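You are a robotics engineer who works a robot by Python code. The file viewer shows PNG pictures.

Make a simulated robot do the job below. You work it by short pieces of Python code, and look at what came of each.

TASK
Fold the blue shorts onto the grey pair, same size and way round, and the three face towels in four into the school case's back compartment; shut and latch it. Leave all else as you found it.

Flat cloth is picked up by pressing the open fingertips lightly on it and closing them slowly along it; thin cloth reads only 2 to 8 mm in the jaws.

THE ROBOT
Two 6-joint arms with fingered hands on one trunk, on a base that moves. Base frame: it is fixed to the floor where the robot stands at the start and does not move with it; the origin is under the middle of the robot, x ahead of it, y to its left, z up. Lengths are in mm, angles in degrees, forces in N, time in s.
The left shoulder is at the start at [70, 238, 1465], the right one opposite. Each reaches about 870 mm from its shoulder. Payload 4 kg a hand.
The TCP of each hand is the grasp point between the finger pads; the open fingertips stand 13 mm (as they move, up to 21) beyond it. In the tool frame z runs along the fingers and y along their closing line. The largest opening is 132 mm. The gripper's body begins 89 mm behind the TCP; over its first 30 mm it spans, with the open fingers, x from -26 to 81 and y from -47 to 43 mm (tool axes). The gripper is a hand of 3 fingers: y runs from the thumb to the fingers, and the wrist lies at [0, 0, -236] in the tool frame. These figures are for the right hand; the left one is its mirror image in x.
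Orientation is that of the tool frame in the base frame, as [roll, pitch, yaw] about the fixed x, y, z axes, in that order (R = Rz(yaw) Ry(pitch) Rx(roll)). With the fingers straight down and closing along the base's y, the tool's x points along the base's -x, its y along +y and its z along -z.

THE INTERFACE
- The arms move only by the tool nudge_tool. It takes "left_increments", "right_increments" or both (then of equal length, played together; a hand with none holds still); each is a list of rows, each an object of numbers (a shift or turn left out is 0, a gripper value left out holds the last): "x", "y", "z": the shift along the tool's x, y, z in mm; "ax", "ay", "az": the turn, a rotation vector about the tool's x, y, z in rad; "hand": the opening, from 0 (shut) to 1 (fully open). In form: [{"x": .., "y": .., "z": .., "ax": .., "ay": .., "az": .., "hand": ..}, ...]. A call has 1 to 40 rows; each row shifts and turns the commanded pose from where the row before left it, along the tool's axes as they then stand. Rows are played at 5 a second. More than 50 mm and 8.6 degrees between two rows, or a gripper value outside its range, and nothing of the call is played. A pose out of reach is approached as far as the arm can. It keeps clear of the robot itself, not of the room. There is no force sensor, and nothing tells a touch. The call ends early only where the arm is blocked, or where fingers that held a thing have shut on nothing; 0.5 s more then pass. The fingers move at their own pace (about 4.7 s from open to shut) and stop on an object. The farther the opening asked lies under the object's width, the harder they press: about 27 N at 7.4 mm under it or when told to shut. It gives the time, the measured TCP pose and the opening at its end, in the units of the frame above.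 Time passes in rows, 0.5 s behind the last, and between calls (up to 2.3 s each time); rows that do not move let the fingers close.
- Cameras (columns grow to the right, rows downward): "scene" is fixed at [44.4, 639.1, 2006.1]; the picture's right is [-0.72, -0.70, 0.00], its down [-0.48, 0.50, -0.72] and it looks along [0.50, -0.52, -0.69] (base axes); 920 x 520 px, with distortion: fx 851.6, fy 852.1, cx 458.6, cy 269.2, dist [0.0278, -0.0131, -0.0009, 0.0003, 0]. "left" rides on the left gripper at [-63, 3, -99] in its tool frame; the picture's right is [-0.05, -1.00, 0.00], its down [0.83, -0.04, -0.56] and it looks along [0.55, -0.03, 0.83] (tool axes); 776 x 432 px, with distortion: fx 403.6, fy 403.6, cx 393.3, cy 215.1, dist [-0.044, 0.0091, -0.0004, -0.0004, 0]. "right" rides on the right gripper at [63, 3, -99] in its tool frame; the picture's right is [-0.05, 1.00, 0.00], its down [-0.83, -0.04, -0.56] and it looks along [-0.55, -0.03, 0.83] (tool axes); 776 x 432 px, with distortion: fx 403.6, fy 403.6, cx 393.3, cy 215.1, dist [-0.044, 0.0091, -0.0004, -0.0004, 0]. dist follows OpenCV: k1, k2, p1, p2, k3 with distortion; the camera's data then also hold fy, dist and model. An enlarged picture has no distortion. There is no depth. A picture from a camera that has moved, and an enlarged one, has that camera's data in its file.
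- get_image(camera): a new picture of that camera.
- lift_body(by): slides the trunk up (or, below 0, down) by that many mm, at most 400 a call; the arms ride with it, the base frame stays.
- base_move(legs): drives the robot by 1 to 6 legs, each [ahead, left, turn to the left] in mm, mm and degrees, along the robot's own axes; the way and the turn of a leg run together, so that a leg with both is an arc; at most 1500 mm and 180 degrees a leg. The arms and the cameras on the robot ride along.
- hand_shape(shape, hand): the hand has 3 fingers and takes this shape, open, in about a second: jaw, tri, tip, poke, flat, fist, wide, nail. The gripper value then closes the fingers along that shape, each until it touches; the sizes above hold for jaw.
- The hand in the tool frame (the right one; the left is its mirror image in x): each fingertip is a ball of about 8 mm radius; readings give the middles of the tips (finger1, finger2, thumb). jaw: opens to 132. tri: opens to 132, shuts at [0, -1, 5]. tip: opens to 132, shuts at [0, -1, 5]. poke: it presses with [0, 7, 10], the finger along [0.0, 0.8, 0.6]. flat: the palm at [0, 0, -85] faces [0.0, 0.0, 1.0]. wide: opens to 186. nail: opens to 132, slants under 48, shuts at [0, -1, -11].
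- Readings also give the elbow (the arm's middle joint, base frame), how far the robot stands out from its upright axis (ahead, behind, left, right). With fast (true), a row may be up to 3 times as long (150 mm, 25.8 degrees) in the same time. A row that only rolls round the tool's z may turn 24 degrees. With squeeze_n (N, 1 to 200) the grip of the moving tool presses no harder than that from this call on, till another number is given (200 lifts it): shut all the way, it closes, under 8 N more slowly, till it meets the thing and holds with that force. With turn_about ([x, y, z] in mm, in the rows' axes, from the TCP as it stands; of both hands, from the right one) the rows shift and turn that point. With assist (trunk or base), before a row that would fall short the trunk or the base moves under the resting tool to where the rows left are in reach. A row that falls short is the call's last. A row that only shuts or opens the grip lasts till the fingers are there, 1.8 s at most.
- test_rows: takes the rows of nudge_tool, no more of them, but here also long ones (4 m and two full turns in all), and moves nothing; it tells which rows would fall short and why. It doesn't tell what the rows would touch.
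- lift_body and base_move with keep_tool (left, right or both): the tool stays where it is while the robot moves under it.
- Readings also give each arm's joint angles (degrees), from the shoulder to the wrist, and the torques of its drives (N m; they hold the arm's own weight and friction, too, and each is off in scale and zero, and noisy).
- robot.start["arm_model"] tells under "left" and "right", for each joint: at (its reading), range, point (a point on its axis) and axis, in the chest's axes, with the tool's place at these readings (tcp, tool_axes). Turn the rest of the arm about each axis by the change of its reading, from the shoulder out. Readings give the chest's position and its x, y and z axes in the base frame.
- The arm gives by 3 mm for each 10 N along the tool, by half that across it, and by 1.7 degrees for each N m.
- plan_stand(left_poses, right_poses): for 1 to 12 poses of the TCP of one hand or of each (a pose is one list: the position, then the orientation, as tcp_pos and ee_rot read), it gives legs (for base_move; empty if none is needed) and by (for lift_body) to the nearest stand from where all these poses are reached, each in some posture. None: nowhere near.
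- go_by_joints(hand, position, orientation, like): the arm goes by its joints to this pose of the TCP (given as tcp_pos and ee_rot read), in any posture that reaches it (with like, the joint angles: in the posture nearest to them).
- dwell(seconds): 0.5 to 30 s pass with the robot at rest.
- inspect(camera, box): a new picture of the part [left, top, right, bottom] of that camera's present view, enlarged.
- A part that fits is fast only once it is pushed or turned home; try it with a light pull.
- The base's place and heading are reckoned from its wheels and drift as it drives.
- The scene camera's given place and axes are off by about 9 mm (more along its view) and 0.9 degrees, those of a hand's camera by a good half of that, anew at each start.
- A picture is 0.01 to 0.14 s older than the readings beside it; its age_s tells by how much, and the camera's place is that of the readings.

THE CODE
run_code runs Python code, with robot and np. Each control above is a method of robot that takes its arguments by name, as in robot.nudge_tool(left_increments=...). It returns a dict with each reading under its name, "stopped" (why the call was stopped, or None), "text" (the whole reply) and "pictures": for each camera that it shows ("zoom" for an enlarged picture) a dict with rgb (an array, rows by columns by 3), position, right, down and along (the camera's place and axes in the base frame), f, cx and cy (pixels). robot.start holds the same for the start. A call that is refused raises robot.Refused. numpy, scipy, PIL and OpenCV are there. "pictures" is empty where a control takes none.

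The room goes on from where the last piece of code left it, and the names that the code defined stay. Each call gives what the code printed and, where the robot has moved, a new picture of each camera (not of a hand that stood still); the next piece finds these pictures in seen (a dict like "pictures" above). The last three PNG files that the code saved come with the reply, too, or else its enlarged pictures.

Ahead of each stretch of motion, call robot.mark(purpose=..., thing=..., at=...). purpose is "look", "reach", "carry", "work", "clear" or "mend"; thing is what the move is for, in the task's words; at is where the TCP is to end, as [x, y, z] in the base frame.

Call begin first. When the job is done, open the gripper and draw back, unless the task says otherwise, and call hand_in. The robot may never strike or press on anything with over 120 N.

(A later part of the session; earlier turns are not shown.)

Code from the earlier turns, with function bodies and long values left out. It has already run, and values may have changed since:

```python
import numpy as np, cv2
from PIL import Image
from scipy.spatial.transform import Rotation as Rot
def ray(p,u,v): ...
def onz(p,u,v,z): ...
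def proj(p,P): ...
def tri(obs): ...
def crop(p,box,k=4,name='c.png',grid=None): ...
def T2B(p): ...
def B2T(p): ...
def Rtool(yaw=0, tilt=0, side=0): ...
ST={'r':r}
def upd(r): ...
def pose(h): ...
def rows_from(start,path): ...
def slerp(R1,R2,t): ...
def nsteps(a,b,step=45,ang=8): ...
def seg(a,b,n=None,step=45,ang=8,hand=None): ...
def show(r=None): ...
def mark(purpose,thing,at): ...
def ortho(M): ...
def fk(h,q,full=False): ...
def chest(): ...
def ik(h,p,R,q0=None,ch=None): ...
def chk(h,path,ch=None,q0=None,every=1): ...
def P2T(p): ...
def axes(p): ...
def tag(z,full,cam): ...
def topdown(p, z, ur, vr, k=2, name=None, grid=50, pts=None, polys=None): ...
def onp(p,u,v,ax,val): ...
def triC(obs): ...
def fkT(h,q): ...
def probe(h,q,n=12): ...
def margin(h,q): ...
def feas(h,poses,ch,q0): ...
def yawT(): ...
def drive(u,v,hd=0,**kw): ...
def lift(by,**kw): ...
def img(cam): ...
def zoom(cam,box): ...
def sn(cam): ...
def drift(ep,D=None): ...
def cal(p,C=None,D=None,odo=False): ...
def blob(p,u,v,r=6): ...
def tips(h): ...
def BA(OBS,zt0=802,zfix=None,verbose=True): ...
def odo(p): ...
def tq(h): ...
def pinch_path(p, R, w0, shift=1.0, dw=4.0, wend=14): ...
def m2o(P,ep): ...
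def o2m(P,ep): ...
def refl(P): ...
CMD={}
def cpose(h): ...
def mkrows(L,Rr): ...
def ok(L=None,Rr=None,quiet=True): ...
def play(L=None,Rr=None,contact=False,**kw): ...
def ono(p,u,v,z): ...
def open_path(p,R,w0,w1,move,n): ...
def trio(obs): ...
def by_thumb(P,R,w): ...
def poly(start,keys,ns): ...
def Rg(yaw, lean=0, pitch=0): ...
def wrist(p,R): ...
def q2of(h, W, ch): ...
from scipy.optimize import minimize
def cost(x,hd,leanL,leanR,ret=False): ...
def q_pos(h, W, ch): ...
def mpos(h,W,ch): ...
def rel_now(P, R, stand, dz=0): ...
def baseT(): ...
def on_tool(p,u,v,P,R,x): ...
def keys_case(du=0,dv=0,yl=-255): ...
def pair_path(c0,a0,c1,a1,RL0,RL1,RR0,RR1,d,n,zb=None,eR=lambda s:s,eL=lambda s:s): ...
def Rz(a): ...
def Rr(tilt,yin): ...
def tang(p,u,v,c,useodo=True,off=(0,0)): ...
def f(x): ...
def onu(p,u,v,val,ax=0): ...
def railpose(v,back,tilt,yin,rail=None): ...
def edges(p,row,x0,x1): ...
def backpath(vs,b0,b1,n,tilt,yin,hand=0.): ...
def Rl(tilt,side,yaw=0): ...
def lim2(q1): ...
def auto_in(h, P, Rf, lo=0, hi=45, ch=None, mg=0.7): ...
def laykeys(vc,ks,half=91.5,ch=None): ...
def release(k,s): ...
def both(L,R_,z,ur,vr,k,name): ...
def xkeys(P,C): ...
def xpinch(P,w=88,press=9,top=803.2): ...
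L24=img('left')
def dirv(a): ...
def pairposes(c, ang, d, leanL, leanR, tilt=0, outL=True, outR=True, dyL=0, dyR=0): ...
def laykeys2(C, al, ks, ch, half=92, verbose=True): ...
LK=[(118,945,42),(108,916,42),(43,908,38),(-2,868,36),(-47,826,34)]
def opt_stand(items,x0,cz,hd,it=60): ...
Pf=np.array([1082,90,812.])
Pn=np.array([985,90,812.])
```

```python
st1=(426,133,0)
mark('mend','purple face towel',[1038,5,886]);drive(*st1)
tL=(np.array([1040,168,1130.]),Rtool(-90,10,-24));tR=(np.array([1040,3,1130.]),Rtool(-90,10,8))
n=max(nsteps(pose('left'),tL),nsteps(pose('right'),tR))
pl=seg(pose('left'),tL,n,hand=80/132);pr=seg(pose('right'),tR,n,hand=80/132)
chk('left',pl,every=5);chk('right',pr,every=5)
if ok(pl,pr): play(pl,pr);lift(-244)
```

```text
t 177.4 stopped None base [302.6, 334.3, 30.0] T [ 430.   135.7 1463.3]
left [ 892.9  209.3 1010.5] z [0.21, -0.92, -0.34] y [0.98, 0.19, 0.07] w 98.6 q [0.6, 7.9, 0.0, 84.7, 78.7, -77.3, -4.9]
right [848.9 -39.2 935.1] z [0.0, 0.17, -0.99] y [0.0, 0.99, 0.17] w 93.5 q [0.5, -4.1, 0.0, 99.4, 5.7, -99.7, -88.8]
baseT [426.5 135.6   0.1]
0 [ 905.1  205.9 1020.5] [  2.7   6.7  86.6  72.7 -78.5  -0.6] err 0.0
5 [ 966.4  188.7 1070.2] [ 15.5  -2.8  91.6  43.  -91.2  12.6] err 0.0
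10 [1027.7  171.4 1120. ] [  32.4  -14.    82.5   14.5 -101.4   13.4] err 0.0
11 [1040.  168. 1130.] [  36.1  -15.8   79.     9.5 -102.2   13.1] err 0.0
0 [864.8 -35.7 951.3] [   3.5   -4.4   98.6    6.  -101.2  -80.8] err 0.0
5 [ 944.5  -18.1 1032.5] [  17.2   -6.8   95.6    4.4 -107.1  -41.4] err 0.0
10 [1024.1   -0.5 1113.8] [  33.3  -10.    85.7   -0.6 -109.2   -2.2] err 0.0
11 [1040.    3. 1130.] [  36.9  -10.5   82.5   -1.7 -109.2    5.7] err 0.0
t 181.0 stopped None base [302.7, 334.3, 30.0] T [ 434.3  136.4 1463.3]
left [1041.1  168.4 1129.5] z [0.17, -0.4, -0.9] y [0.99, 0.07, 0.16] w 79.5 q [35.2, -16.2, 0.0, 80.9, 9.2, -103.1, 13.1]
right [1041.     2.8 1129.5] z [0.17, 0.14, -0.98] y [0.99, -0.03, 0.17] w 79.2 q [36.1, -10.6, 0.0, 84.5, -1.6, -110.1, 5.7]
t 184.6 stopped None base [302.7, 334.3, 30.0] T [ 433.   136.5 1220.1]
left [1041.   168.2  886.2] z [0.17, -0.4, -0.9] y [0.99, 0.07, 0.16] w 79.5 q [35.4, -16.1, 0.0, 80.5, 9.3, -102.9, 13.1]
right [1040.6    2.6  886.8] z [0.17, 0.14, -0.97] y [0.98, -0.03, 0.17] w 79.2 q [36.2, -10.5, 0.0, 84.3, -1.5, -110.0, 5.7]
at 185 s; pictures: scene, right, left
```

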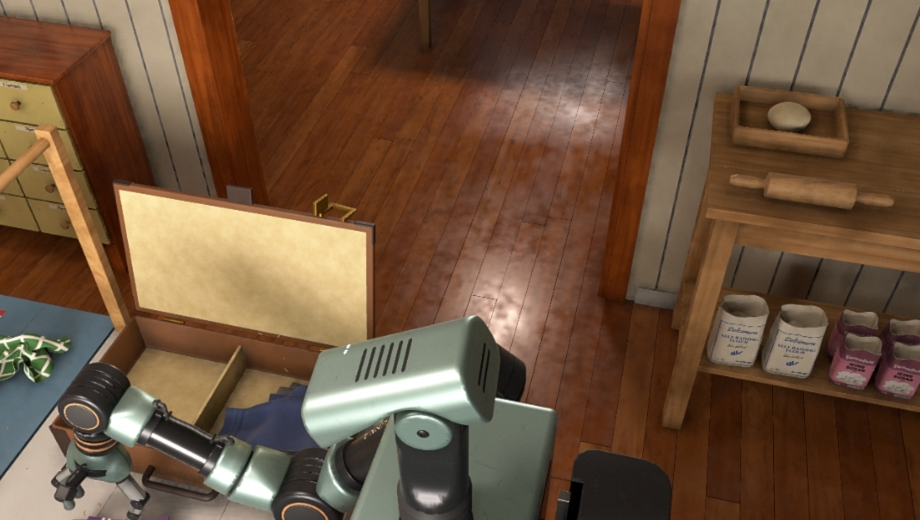

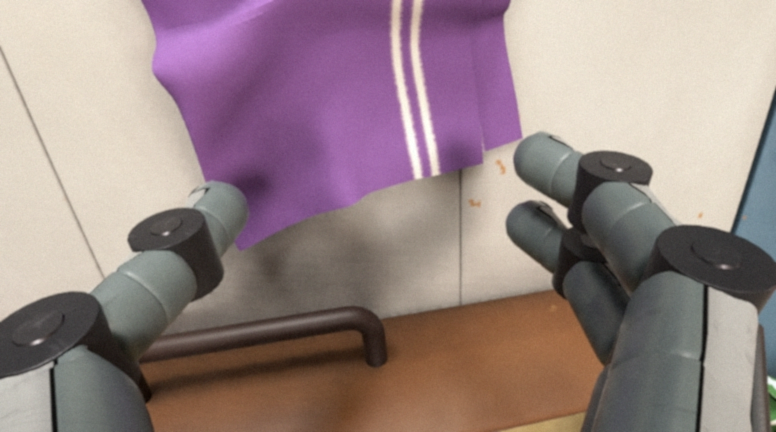

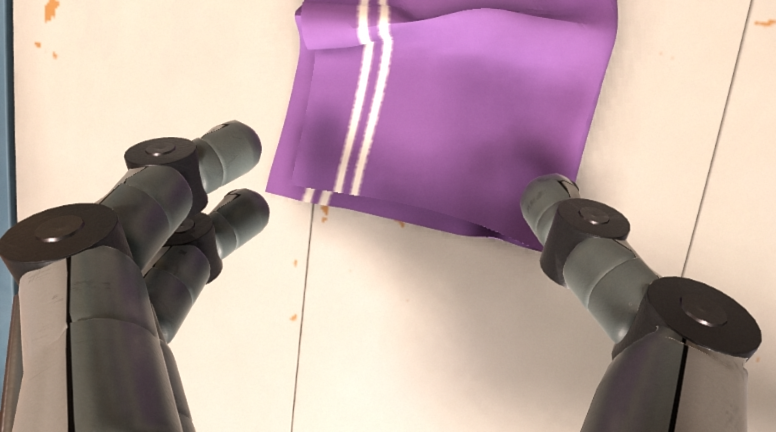

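```python
L25=sn('left');R25=sn('right')
print(ono(L25,266,191,802),ono(L25,293,186,804),ono(L25,541,248,805),ono(R25,521,138,802),ono(R25,483,162,804),ono(R25,240,250,815))
def level(Rf,w):
    best=None
    for t in np.arange(-12,12,.1):
        R=Rf(t);zf=min((R@[x,w/2+8,5])[2] for x in(-12,12));zt=(R@[0,-w/2-9,4.3])[2]
        if best is None or abs(zf-zt)<best[0]: best=(abs(zf-zt),R,min(zf,zt))
    return best[1],8-best[2]
RLs,hLs=level(lambda t:Rl(t,-20),80);RRs,hRs=level(lambda t:Rl(t,3),80);print(hLs,hRs)
zL=803+hLs;zR=803+hRs
kl=[(np.array([1038,162,zL+15]),RLs),(np.array([1038,162,zL-6]),RLs),(np.array([1038,192,zL-6]),RLs),(np.array([1038,193,zL+15]),RLs),(np.array([1030,200,900]),Rl(10,-30))]
kr=[(np.array([1038,8,zR+15]),RRs),(np.array([1038,8,zR-6]),RRs),(np.array([1038,-19,zR-6]),RRs),(np.array([1038,-19,zR+15]),RRs),(np.array([1040,0,890]),Rl(8,4))]
ns=[3,4,8,2,3];pl=poly(pose('left'),kl,ns);pr=poly(pose('right'),kr,ns)
if ok(pl,pr): mark('mend','purple face towel',kl[2][0]);play(pl,pr)
```

```text
[1120.1  186.   802. ] [1104.5  180.8  804. ] [975.3 192.4 805. ] [1126.6   -7.7  802. ] [1105.3  -17.4  804. ] [978.8 -42.  815. ]
14.44494654252339 12.976897664266474
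t 189.0 stopped None base [302.7, 334.4, 30.0] T [ 432.8  137.1 1220. ]
left [1029.2  200.6  900.5] z [0.17, -0.49, -0.86] y [0.99, 0.08, 0.15] w 80.1 q [33.3, -9.3, 0.0, 86.7, 21.3, -105.9, 15.1]
right [1039.4   -0.   889.9] z [0.14, 0.06, -0.99] y [0.99, -0.01, 0.14] w 79.5 q [38.1, -12.4, 0.0, 81.8, -7.6, -111.8, 3.9]
at 189 s; pictures: scene, right, left
```

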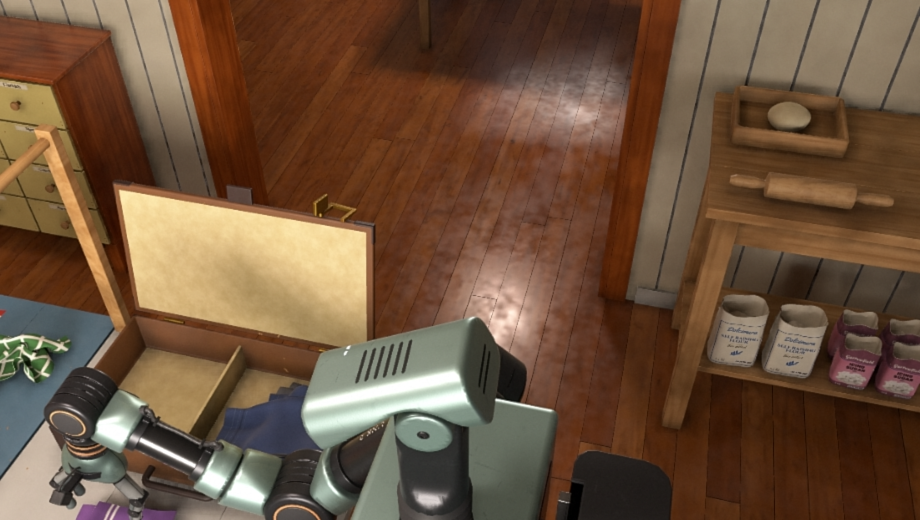

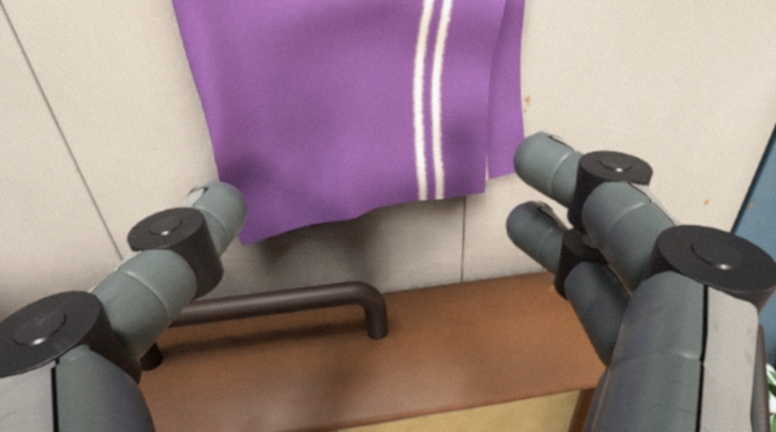

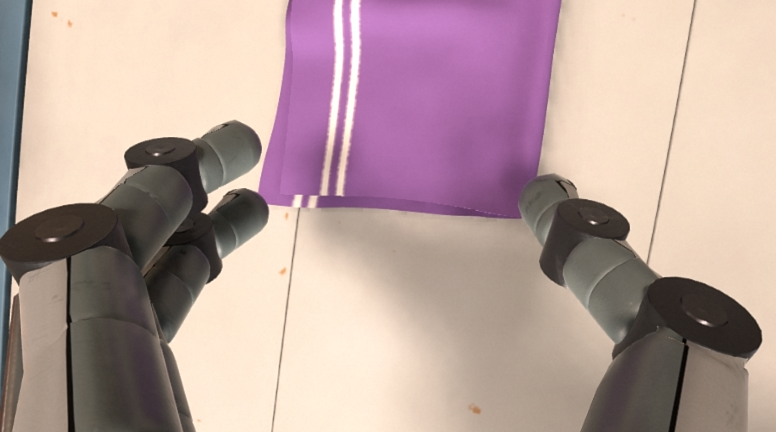

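```python
L26=sn('left');R26=sn('right');both(L26,R26,803.5,(920,1160),(-80,240),2.6,'a')
print([ono(L26,*uv,803) for uv in [(258,204),(280,195),(520,218)]],[ono(R26,*uv,803) for uv in [(486,192),(513,174),(242,244)]],ono(R26,242,244,820))
```

```text
[array([1118. ,  218.7,  803. ]), array([1105.5,  211.7,  803. ]), array([973.4, 204.5, 803. ])] [array([1105.3,  -45.8,  803. ]), array([1120. ,  -36.7,  803. ]), array([970.3, -60. , 803. ])] [975.9 -49.5 820. ]
at 189 s; pictures: a.png, b.png
```

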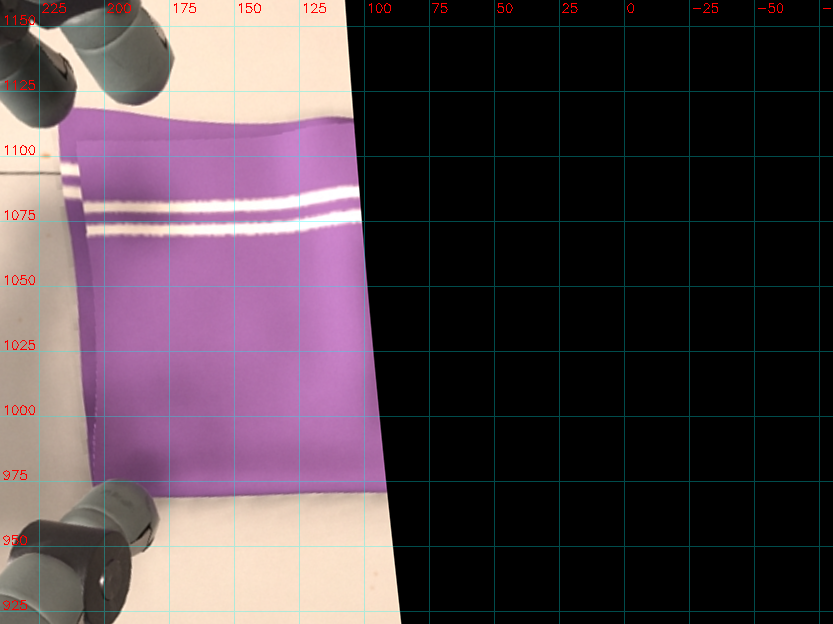

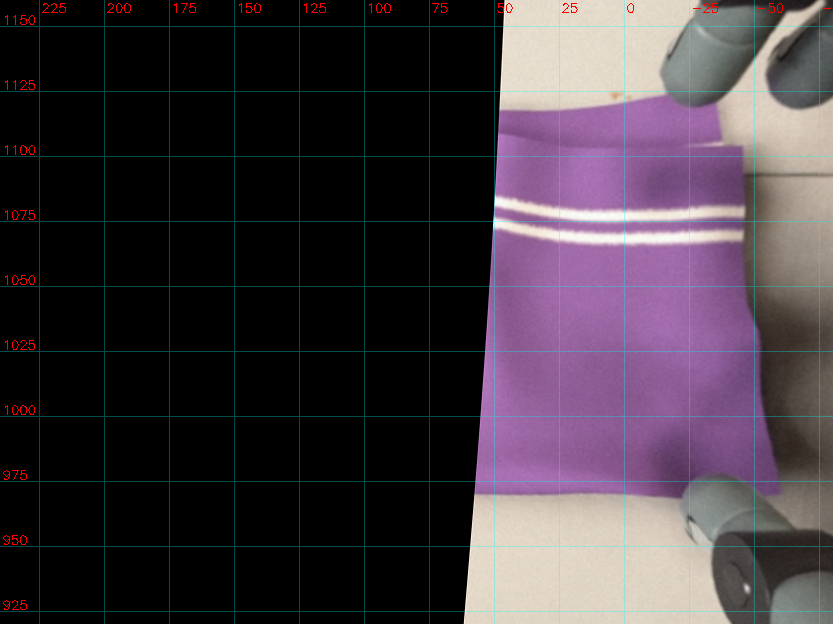

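```python
def xpinch(h,P,yaw,w=38,press=9,top=803.2,lean=0,hover=None,n0=None):
    R=Rg(yaw,lean);g=(np.array([P[0],P[1],top+13+abs(lean)*.2]),R);a=(g[0]+[0,0,30],R) if hover is None else hover
    n=n0 or max(3,nsteps(cpose(h),a))
    pr=seg(cpose(h),a,n,hand=w/132)+seg(a,g,3,hand=w/132);q=(g[0]+[0,0,-press],g[1])
    pr+=seg(g,q,2,hand=w/132)
    c=pinch_path(*q,w,shift=0,dw=4.5,wend=15)
    return pr+[(p+[0,0,-0.001*i],R,hh) for i,(p,R,hh) in enumerate(c)]
pr=xpinch('right',[1088,86],4,lean=-2,hover=(np.array([1088,84,850.]),Rtool(4,2,3)))
tL=(np.array([975,305,900.]),Rtool(-176,8,-8));pl=seg(pose('left'),tL,nsteps(pose('left'),tL),hand=38/132)
chk('right',pr,every=6);chk('left',pl,every=6)
if ok(pl,pr):
    mark('reach','purple face towel',pr[-1][0]);play(pl,pr,contact=True);CMD.pop('left');print(tips('right'),tq('right'))
```

```text
0 [1043.5    7.   886.6] [  39.4  -12.6   78.4   -7.1 -110.4   -3.1] err 0.0
6 [1067.8   49.   866.6] [  46.7  -15.1   61.1   -6.8 -103.5  -45.9] err 0.0
12 [1088.    84.7  838.9] [ 57.4 -17.2  35.8  -7.7 -91.9 -79.9] err 0.0
18 [1088.    86.   807.6] [ 60.4 -17.4  24.4  -8.9 -84.  -78.1] err 0.0
24 [1088.    86.   807.6] [ 60.4 -17.4  24.4  -8.9 -84.  -78.1] err 0.0
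26 [1088.    86.   807.6] [ 60.4 -17.4  24.4  -8.9 -84.  -78.1] err 0.0
0 [1024.7  209.3  900.5] [  34.1   -8.6   85.8   21.1 -107.6    7.6] err 0.0
5 [1002.1  252.8  900.2] [  34.    -7.1   88.4   14.6 -115.   -31.5] err 7.4
6 [997.6 261.5 900.2] [  33.3   -7.1   89.3   12.6 -115.   -39.8] err 13.5
7 [993.1 270.2 900.2] [  32.3   -7.1   90.6   10.4 -115.   -48.1] err 18.4
8 [988.5 278.9 900.1] [  31.1   -7.2   92.4    8.1 -115.   -56.6] err 22.3
9 [984.  287.6 900.1] [  29.8   -7.3   94.5    5.6 -115.   -65.1] err 24.8
10 [979.5 296.3 900. ] [  28.3   -7.5   96.9    3.1 -115.   -73.6] err 26.0
11 [975. 305. 900.] [  26.7   -7.7   99.6    0.7 -115.   -82.2] err 25.9
['left hand would fall short: row 6, 7, 8, 9, 10, 11, 12 (row 6: joint 5 at its end (1 is at the shoulder); short by 8.0 mm and 6.0 degrees; the last pose is in reach with the trunk moved by 50.0 mm; with assist the robot looks for a place from which the rows are in reach)']
at 189 s; pictures: scene
```

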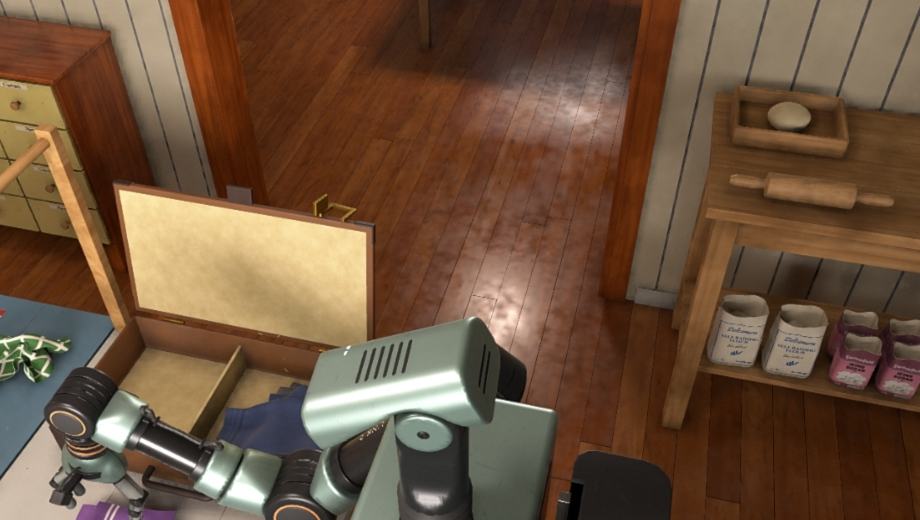

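```python
tL=(np.array([980,305,870.]),Rtool(-176,15,-8));pl=seg(pose('left'),tL,nsteps(pose('left'),tL),hand=38/132)
if ok(pl,pr):
    mark('reach','purple face towel',pr[-1][0]);play(pl,pr,contact=True);CMD.pop('left');print(tips('right'),tq('right'))
```

```text
t 195.1 stopped None base [302.7, 334.3, 30.0] T [ 431.4  137.2 1220.1]
left [979.8 304.7 869. ] z [0.26, -0.13, -0.96] y [0.07, -0.98, 0.16] w 37.5 q [21.5, -8.3, 0.0, 104.3, -0.5, -110.5, -83.0]
right [1090.6   87.6  812.8] z [0.04, 0.01, -1.0] y [-0.07, 1.0, 0.01] w 11.5 q [58.7, -17.6, 0.0, 28.8, -9.1, -86.0, -78.7]
[[1077.9   93.9  810.1]
 [1102.8   96.4  811.3]
 [1091.    81.8  812.5]] [12.9 -1.6 -0.4  3.  -0.2  0.1  0.1]
at 195 s; pictures: scene, right, left
```

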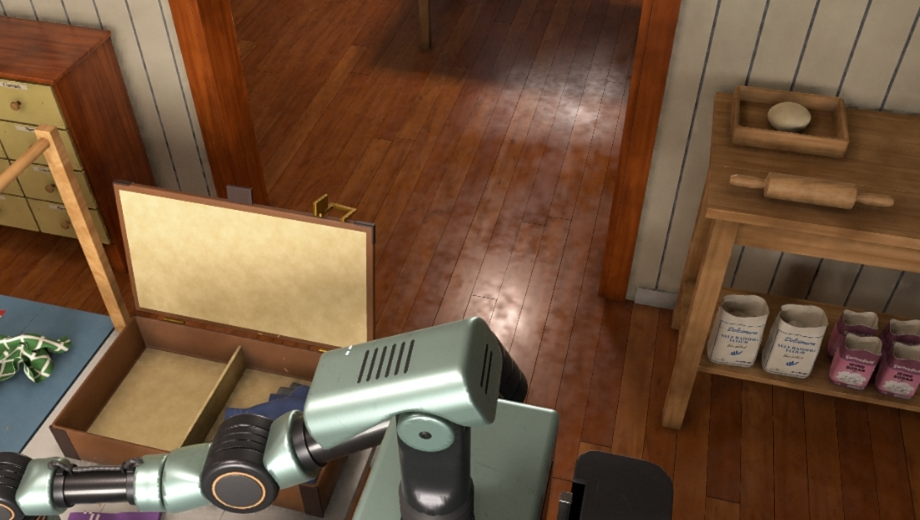

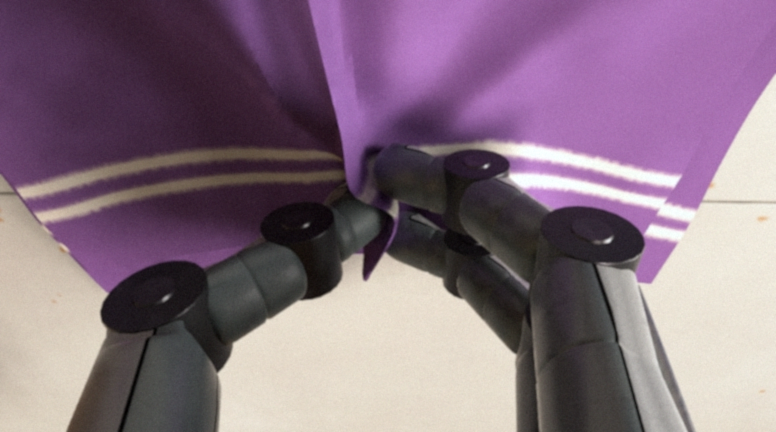

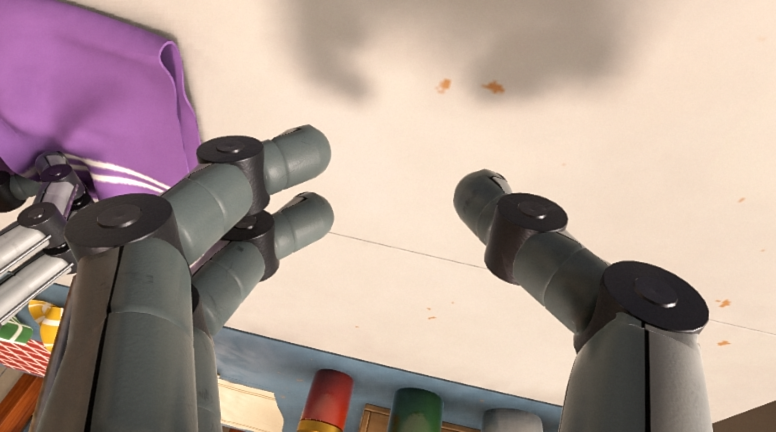

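```python
def leaned(yaw,side,roll,fw=0): return Rtool(yaw,fw,side)@Rot.from_euler('z',roll,degrees=True).as_matrix()
p,R=cpose('right')
for roll in (-18,18):
    print(roll,np.array([1090,86,838])+leaned(4,55,roll)@[63,3,-99])
RRl=leaned(4,55,-18,2);PRl=np.array([1089,85,836.])
it2=[('right',PRl,RRl),('left',[988,79,812],Rg(-176,5))]
s2=opt_stand(it2,[445,-85],1220,0);print(s2)
c0_=np.array([433,137,1220,0.]);ch=np.r_[s2[0],1220,0]
print([round(mpos('right',wrist(PRl,RRl),c0_+(ch-c0_)*t)[0],1) for t in (0,.25,.5,.6,.75,.9,1)])
```

```text
-18 [1030.5   -7.   877.7]
18 [1029.6   15.3  909.7]
(array([ 475.2, -104.7]), np.float64(0.3), [[57.0, -22.0, 15.0], [19.0, -10.0, 98.0]])
[np.float64(4.3), np.float64(6.9), np.float64(7.3), np.float64(6.3), np.float64(3.3), np.float64(1.1), np.float64(0.3)]
at 195 s; pictures: none, as the robot has not moved
```

```python
def legclear(ch,legs=((748,-372),(750,572))):
    out=[]
    for L in legs:
        d=Rz(-ch[3])@np.array([L[0]-ch[0],L[1]-ch[1],0]);e=np.abs(d[:2])-[265-60,225-60]
        out.append(np.linalg.norm(np.maximum(e,0))+min(max(e),0)-60-28)
    return min(out)
def stand2(PR_,RR_,PL_,RL_,cz,x0):
    def c(x):
        ch=[x[0],x[1],cz,x[2]/10];mR,qR=mpos('right',wrist(PR_,RR_),ch);mL,qL=mpos('left',wrist(PL_,RL_),ch)
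        return -min(mR,mL,(legclear(ch)-15)/10,(119-qL[0]-qL[2])/3)
    x0=np.array(x0,float);s=minimize(c,x0,method='Nelder-Mead',options=dict(maxfev=140,initial_simplex=np.vstack([x0,x0+np.eye(3)*20])))
    ch=[s.x[0],s.x[1],cz,s.x[2]/10];return np.array(ch),round(-s.fun,1),round(legclear(ch)),mpos('right',wrist(PR_,RR_),ch)[1],mpos('left',wrist(PL_,RL_),ch)[1]
for side,fw in ((55,2),(60,6),(62,12)):
    print(side,fw,stand2(PRl+[0,0,4],leaned(4,side,-18,fw),[988,79,812],Rg(-176,6),1220,[440,-110,40]),np.array([1090,86,840])+leaned(4,side,-18,fw)@[63,3,-99])
```

```text
55 2 (array([ 469.4, -134.1, 1220. ,    3.7]), np.float64(0.4), 19, array([ 57.5, -20.7,  15.3]), array([ 21.2, -10.4,  94.2])) [1027.    -5.3  878.5]
60 6 (array([ 460.2, -128.3, 1220. ,    2.6]), np.float64(1.3), 28, array([ 54.3, -20.5,  17.9]), array([22.1, -9.5, 93. ])) [1020.4   -4.3  868.1]
62 12 (array([ 432.6, -149. , 1220. ,    6.6]), np.float64(2.1), 36, array([ 52.5, -18.4,  20.4]), array([ 29.5, -10.7,  81.1])) [1011.2    1.7  861.3]
at 195 s; pictures: none, as the robot has not moved
```

```python
p,R=cpose('right');RRl=leaned(4,60,-24,5);PRl=np.array([1089,85,842.])
pr=poly((p,R),[(np.array([1089,86,822.]),Rtool(4,1,7)),(PRl,RRl)],[2,8])
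st2=(457,-127,2.6)
tL=rel_now([965,92,870],Rtool(-184,15,-8),st2);print(tL[0])
pl=seg(pose('left'),tL,4)
if ok(pl,pr):
    mark('reach','purple face towel',[965,92,870]);play(pl,pr);drive(*st2,keep_tool='right');print(ST['r']['text'].split('\n')[-1]);Rx=img('right');Image.fromarray(Rx['rgb']).save('a.png')
```

```text
[945.  333.8 870. ]
t 199.2 stopped None base [302.7, 334.3, 30.0] T [ 433.   136.7 1220. ]
left [945.5 333.3 869.9] z [0.25, -0.15, -0.96] y [-0.11, -0.99, 0.13] w 37.5 q [16.5, -1.6, 0.0, 112.6, 7.7, -113.9, -91.1]
right [1090.4   84.6  842.6] z [0.09, 0.86, -0.5] y [-0.47, 0.48, 0.75] w 6.2 q [47.7, 1.9, 0.0, 35.8, 62.0, -83.0, -124.4]
t 204.1 stopped None base [427.2, 155.8, 32.1] T [ 455.9  -78.2 1220.1]
left [960.7 137.4 869.6] z [0.26, -0.14, -0.96] y [-0.07, -0.99, 0.13] w 37.5 q [16.5, -1.6, 0.0, 112.6, 7.6, -113.9, -91.1]
right [1091.3   86.6  842.1] z [0.08, 0.86, -0.5] y [-0.47, 0.47, 0.75] w 6.2 q [47.9, -16.8, 0.0, 32.3, 50.0, -66.7, -117.5]
baseT [452.4 -78.4   2.3]
cut short: leg 1
at 204 s; pictures: scene, right, left, a.png
```

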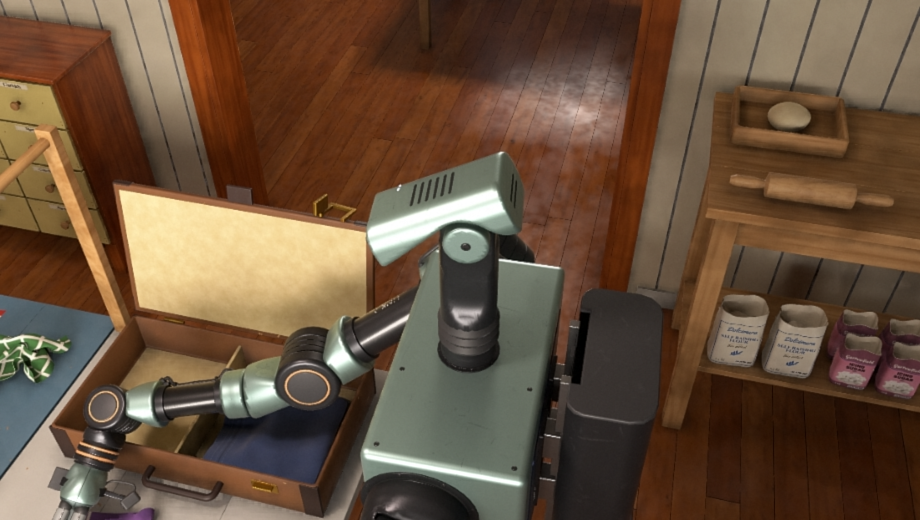

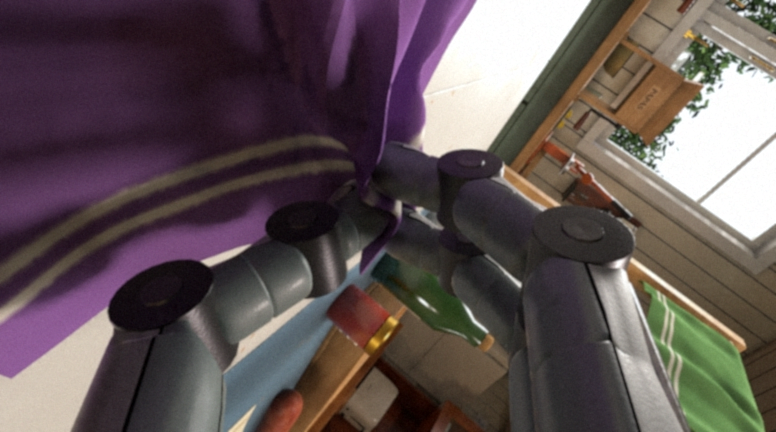

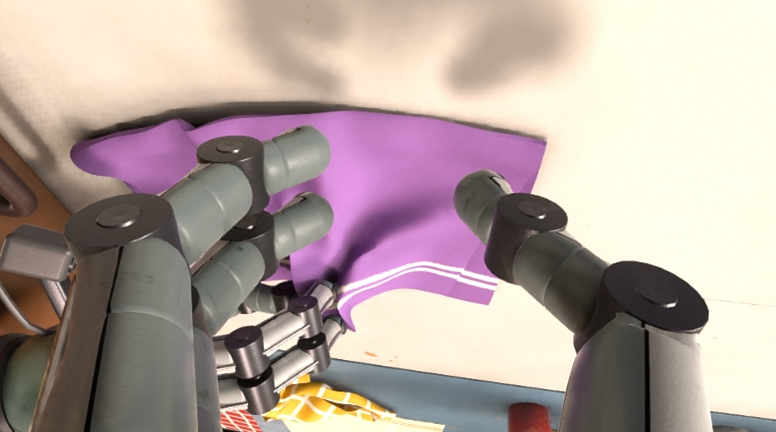

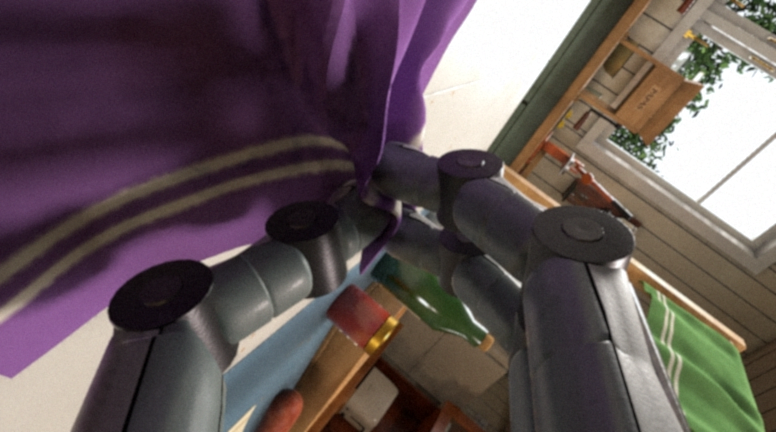

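```python
L27=sn('left');print('fold edge',[ono(L27,*uv,808) for uv in [(546,141),(350,112),(260,118),(185,122),(75,150)]])
topdown(odo(L27),806,(920,1160),(-80,240),2.6,'a.png',grid=25)
def stand2(PR_,RR_,PL_,RL_,cz,x0,lean=6):
    def c(x):
        ch=[x[0],x[1],cz,x[2]/10];mR,qR=mpos('right',wrist(PR_,RR_),ch);mL,qL=mpos('left',wrist(PL_,RL_),ch)
        return -min(mR if qR[2]<17 else min(mR,qR[1]-lim2(qR[0])-2.9),mL,(legclear(ch)-15)/10,(113+lean-qL[0]-qL[2])/3,qR[1]-lim2(qR[0])-2.9)
    x0=np.array(x0,float);s=minimize(c,x0,method='Nelder-Mead',options=dict(maxfev=130,initial_simplex=np.vstack([x0,x0+np.eye(3)*20])))
    ch=[s.x[0],s.x[1],cz,s.x[2]/10];return np.array(ch),round(-s.fun,1),round(legclear(ch)),mpos('right',wrist(PR_,RR_),ch)[1],mpos('left',wrist(PL_,RL_),ch)[1]
RLp=Rtool(-184,6,-2.5);pR,RR=pose('right')
for cz in (1220,1170):
    print(stand2(pR,RR,[988,79,812],RLp,cz,[440,-110,50]))
    print(stand2(pR+[0,0,6],leaned(4,68,-24,10),[988,79,812],RLp,cz,[430,-120,50]))
```

```text
fold edge [array([980.5, 193.7, 808. ]), array([974.1, 109.2, 808. ]), array([981.2,  66.2, 808. ]), array([987.1,  26. , 808. ]), array([1013.,  -53.,  808.])]
(array([ 454.8, -144.5, 1220. ,    6.8]), np.float64(0.9), 24, array([ 55.7, -17.7,  16.8]), array([ 25.7, -10.3,  87.2]))
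(array([ 395.5, -220.1, 1220. ,   24.8]), np.float64(2.8), 43, array([51.9, -4.2, 22.4]), array([ 61.1, -18.3,  23. ]))
(array([ 394.5, -203.8, 1170. ,   21.8]), np.float64(3.4), 49, array([58.1, -6.1, 24.4]), array([ 54.1, -18.3,  45.3]))
(array([ 383.5, -193.4, 1170. ,   20. ]), np.float64(4.6), 61, array([54. , -6.6, 27.7]), array([ 55. , -17.4,  43.9]))
at 204 s; pictures: a.png
```

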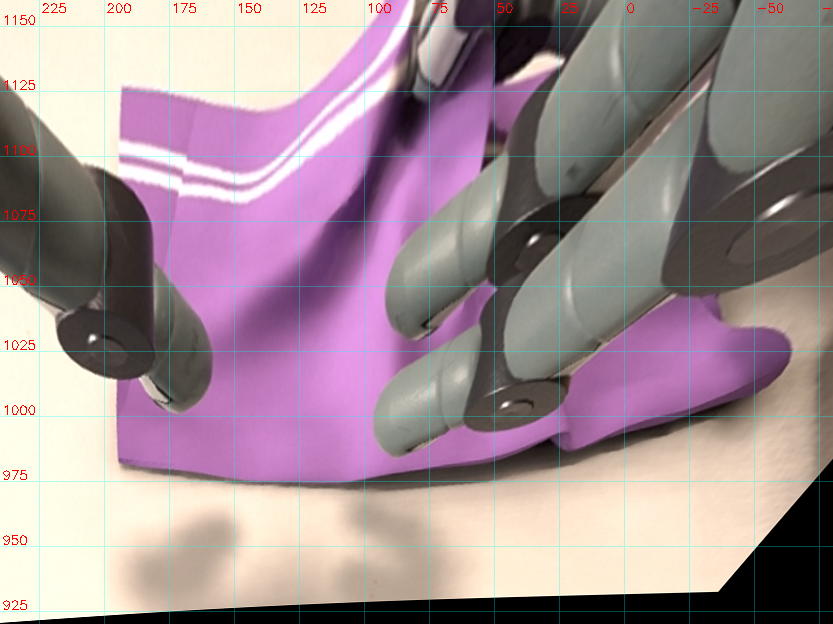

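```python
z=zoom('left',[220,215,510,375]);z=zoom('right',[0,100,480,400]);Image.fromarray(cv2.convertScaleAbs(z['rgb'],alpha=1.7)).save('b.png');z=zoom('left',[220,215,510,375]);Image.fromarray(z['rgb']).save('a.png');z=zoom('scene',[30,440,200,520]);Image.fromarray(z['rgb']).save('c.png')
```

```text
at 204 s; pictures: b.png, a.png, c.png
```

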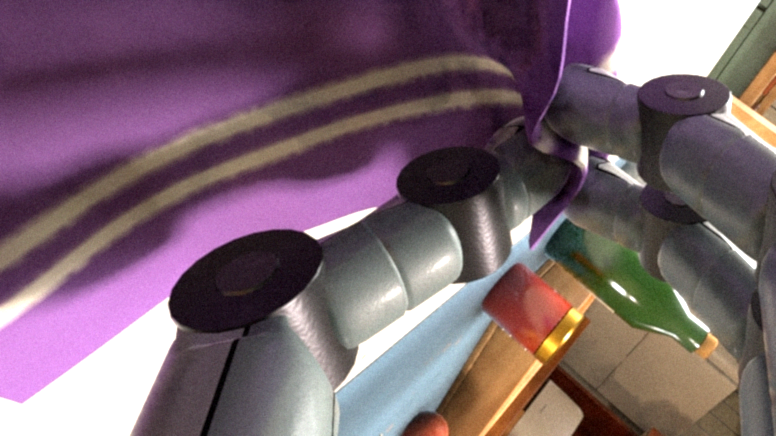

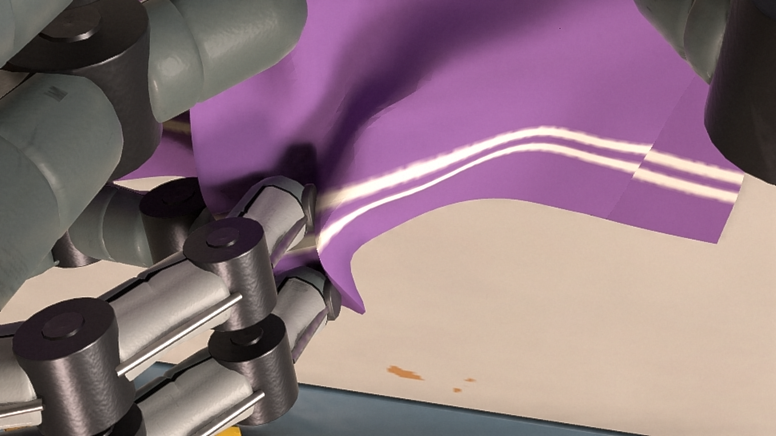

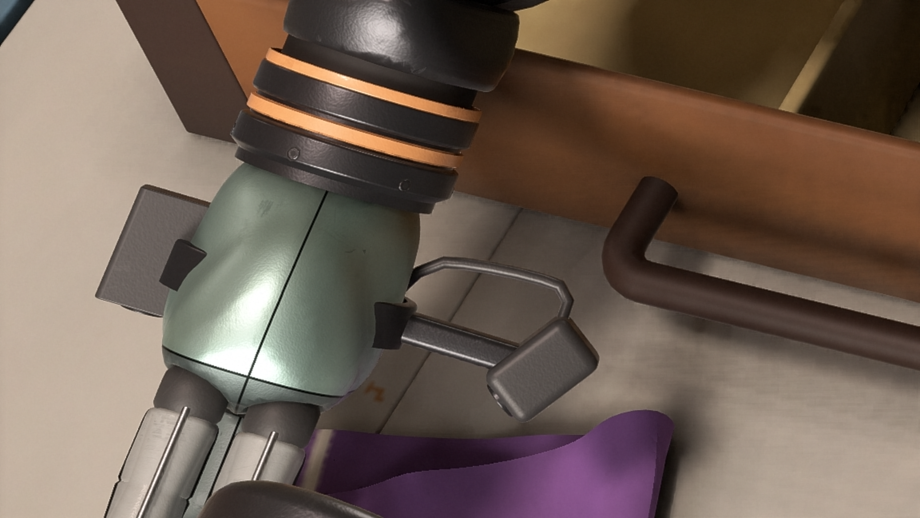

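```python
zr=zoom('right',[0,100,480,400]);zl=zoom('left',[220,215,510,375])
print([ono(zr,*uv,801.5) for uv in [(22,401),(170,297),(320,236),(380,207)]])
print([ono(zl,*uv,801.5) for uv in [(717,243),(600,217),(480,198),(400,215),(355,255),(115,181),(190,176)]])
print(proj(odo(zl),[[1120,v,801.5] for v in (150,120,90,60,30,0)]),proj(odo(zr),[[1120,v,801.5] for v in (0,30,60,90,120,150,190)]))
```

```text
[array([1149.2,   11.7,  801.5]), array([1140.6,   36.1,  801.5]), array([1148.1,   73.3,  801.5]), array([1150. ,   94.6,  801.5])]
[array([1135.2,  195.2,  801.5]), array([1129.3,  162.9,  801.5]), array([1127.4,  129.9,  801.5]), array([1142.5,  106.7,  801.5]), array([1170.8,   91. ,  801.5]), array([1144.4,   20.5,  801.5]), array([1135.8,   45.5,  801.5])]
[[554.6 193.1]
 [443.6 179.1]
 [335.1 165.4]
 [228.9 152. ]
 [125.  138.9]
 [ 23.4 126.1]] [[-122.9  357.4]
 [ 134.7  247.3]
 [ 289.7  181.1]
 [ 393.2  136.8]
 [ 467.2  105.2]
 [ 522.7   81.5]
 [ 578.3   57.7]]
at 204 s; pictures: 292_zoom.png, 293_zoom.png
```

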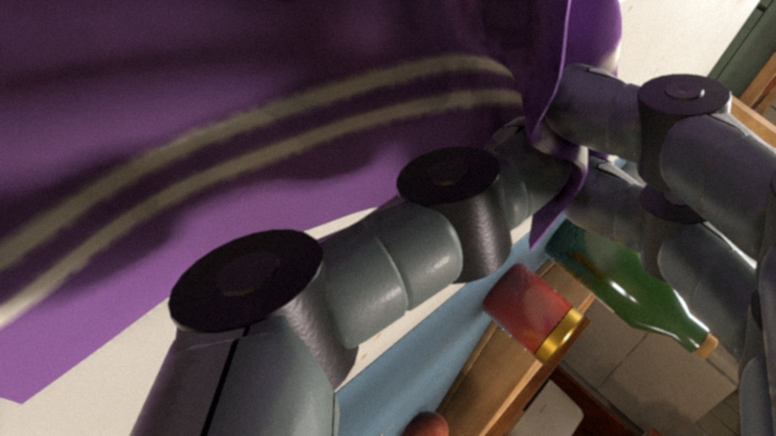

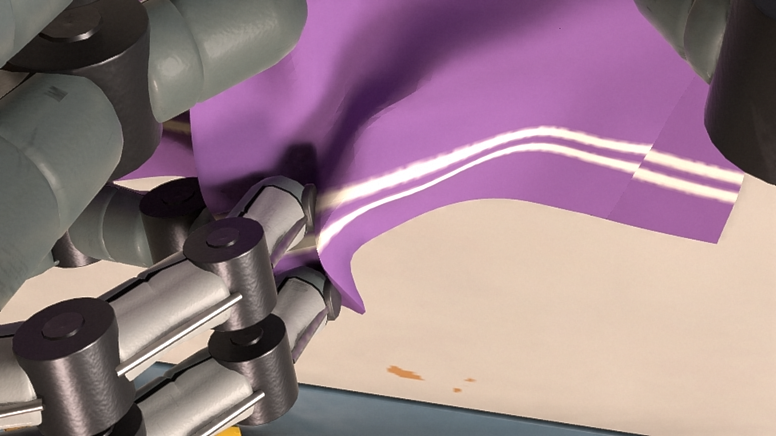

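```python
pR,RR=pose('right');RLp=Rg(-178,5);Pn=[996,72,812]
s2=stand2(pR,RR,Pn,RLp,1220,[420,-215,230],5);print(s2)
c0_=np.r_[chest()[0],yawT()];ch=s2[0]
print([(round(mpos('right',wrist(pR,RR),c0_+(ch-c0_)*t)[1][1]-lim2(mpos('right',wrist(pR,RR),c0_+(ch-c0_)*t)[1][0]),1),round(mpos('right',wrist(pR,RR),c0_+(ch-c0_)*t)[1][2]),round(legclear(c0_+(ch-c0_)*t))) for t in (0,.15,.3,.5,.75,1)])
```

```text
(array([ 410.2, -213.5, 1220. ,   23.8]), np.float64(2.0), 35, array([55.5, -5.4, 20. ]), array([ 55.1, -20. ,  33.8]))
[(np.float64(3.7), 29, 71), (np.float64(5.1), 29, 63), (np.float64(6.8), 29, 56), (np.float64(9.2), 28, 48), (np.float64(12.7), 25, 40), (np.float64(16.6), 20, 35)]
at 204 s; pictures: none, as the robot has not moved
```

```python
mark('reach','purple face towel',pose('left')[0]);drive(408,-213,23.6,keep_tool='both');print(ST['r']['text'].split('\n')[-1])
Lx=img('left');L28=Lx;topdown(odo(L28),806,(920,1160),(-80,240),2.6,'a.png',grid=25);Image.fromarray(Lx['rgb']).save('b.png')
```

```text
t 208.0 stopped None base [461.0, 20.2, 53.4] T [ 412.6 -210.3 1220. ]
left [962.9 136.6 869.6] z [0.26, -0.14, -0.96] y [-0.07, -0.99, 0.13] w 37.5 q [41.0, -10.7, 0.0, 71.6, 4.2, -100.9, -109.0]
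right [1093.7   85.7  841.5] z [0.09, 0.86, -0.5] y [-0.46, 0.48, 0.75] w 6.2 q [52.0, -5.6, 0.0, 27.6, 57.3, -55.2, -112.5]
baseT [ 409.4 -211.7   23.4]
chest axes: [[0.5966, 0.8026, -0.0035], [-0.8026, 0.5966, -0.0001], [0.002, 0.0029, 1.0]]
at 208 s; pictures: scene, a.png, b.png
```

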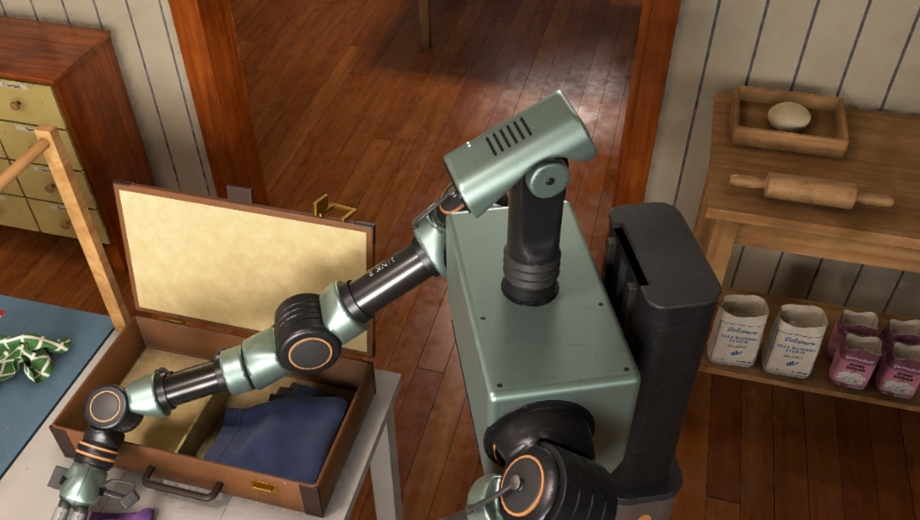

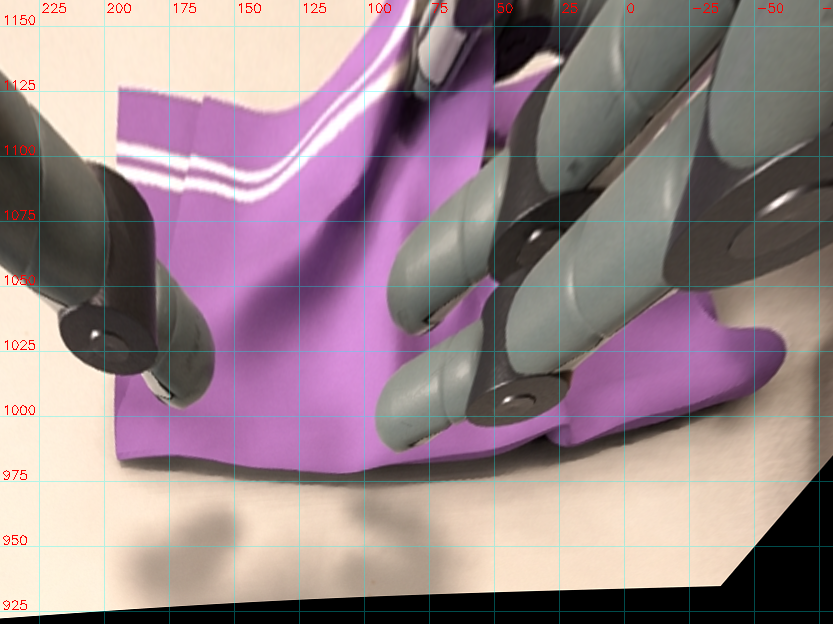

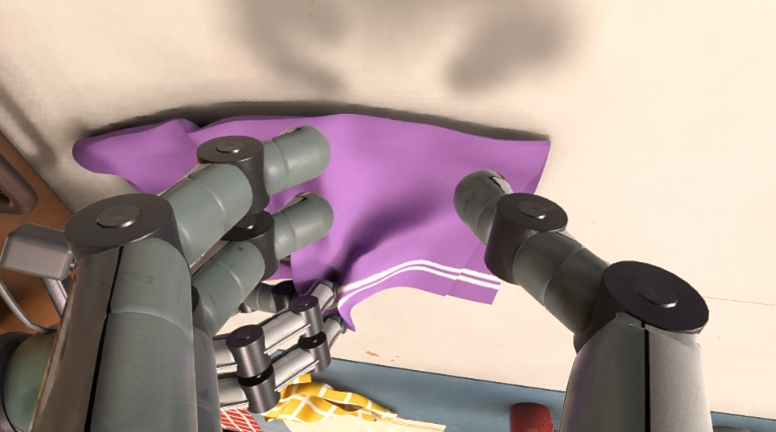

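```python
for yaw,lean in ((-178,5),(-182,7),(-186,8)):
    pl=xpinch('left',[996,69],yaw,lean=lean,hover=(np.array([992,71,848.]),Rtool(yaw,lean+3,-3)),n0=4)
    if ok(pl):
        mark('reach','purple face towel',pl[-1][0]);play(pl,None,contact=True);print(yaw,tips('left'),tq('left'));break
```

```text
t 212.4 stopped None base [461.0, 20.2, 53.4] T [ 412.  -211.3 1220.1]
left [998.5  67.9 812.6] z [0.09, -0.0, -1.0] y [0.03, -1.0, 0.0] w 10.9 q [52.7, -20.5, 0.0, 38.7, -11.6, -87.7, -95.5]
right [1093.3   85.   842.1] z [0.09, 0.86, -0.5] y [-0.46, 0.48, 0.75] w 6.2 q [52.1, -5.6, 0.0, 27.3, 57.4, -55.1, -112.6]
-178 [[ 986.5   58.8  809.4]
 [1011.1   60.2  810.8]
 [ 998.3   73.9  812.8]] [11.5 -2.7  0.2  2.1 -0.2 -0.1  0. ]
at 212 s; pictures: scene, left
```

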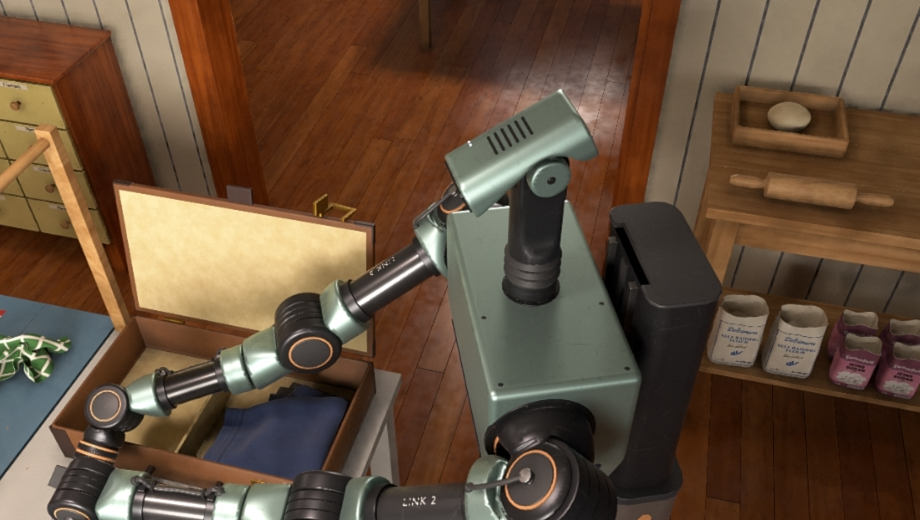

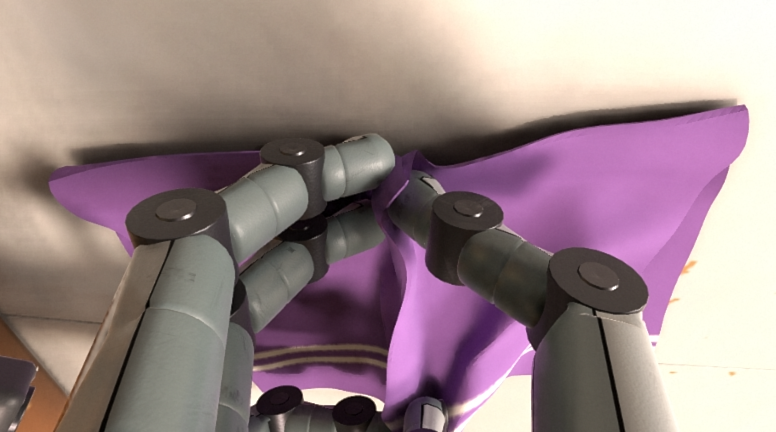

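```python
def casekeys(vc,u0,u1,zf,d=100,yl=-258):
    K=[]
    for u,z,t in ((u0-6,1010,20),(u0,zf+112,20),(u0-8,zf+88,18),((u0+u1)/2-8,zf+56,14),(u1,zf+22,10)):
        K.append(((np.array([u,vc+d/2,z]),Rtool(yl,t,-20)),(np.array([u,vc-d/2,z]),Rtool(-90,t,5))))
    return K
K=casekeys(-246,1158,1070,808)
for hd in (0,-8):
  for cz in (1260,1310):
    items=[('left',)+k[0] for k in K[1:]]+[('right',)+k[1] for k in K[1:]]
    items=[items[i] for i in (0,3,4,7)]
    x,m,qs=opt_stand(items,[450,-215-hd*10],cz,hd,50);ch=[x[0],x[1],cz,hd]
    print(hd,cz,x,m,qs,round(legclear(ch)),feas('left',[k[0] for k in K[1:]],ch,[45,-12,0,50,0,-80,-160])[1][-1])
```

```text
0 1260 [ 409.2 -214.5] 4.4 [[64.0, -13.0, 27.0], [45.0, -14.0, 46.0], [63.0, -13.0, 31.0], [45.0, -14.0, 49.0]] 46 [  45.4  -14.4    0.    46.1    7.8  -79.1 -157.6]
0 1310 [ 421.8 -212.7] 3.9 [[60.0, -14.0, 26.0], [43.0, -14.0, 41.0], [57.0, -13.0, 32.0], [42.0, -14.0, 45.0]] 33 [  63.4  -13.1    0.     2.    14.4  -54.6 -162.5]
-8 1260 [ 425.8 -155.7] 2.4 [[51.0, -12.0, 51.0], [37.0, -13.0, 61.0], [67.0, -16.0, 22.0], [47.0, -17.0, 45.0]] 56 [  36.9  -13.3    0.    61.2    5.8  -83.8 -151.4]
-8 1310 [ 437.3 -159.8] 2.0 [[46.0, -12.0, 51.0], [34.0, -13.0, 57.0], [63.0, -16.0, 20.0], [45.0, -16.0, 40.0]] 44 [  33.9  -12.6    0.    57.2    6.4  -77.  -153.1]
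at 212 s; pictures: none, as the robot has not moved
```

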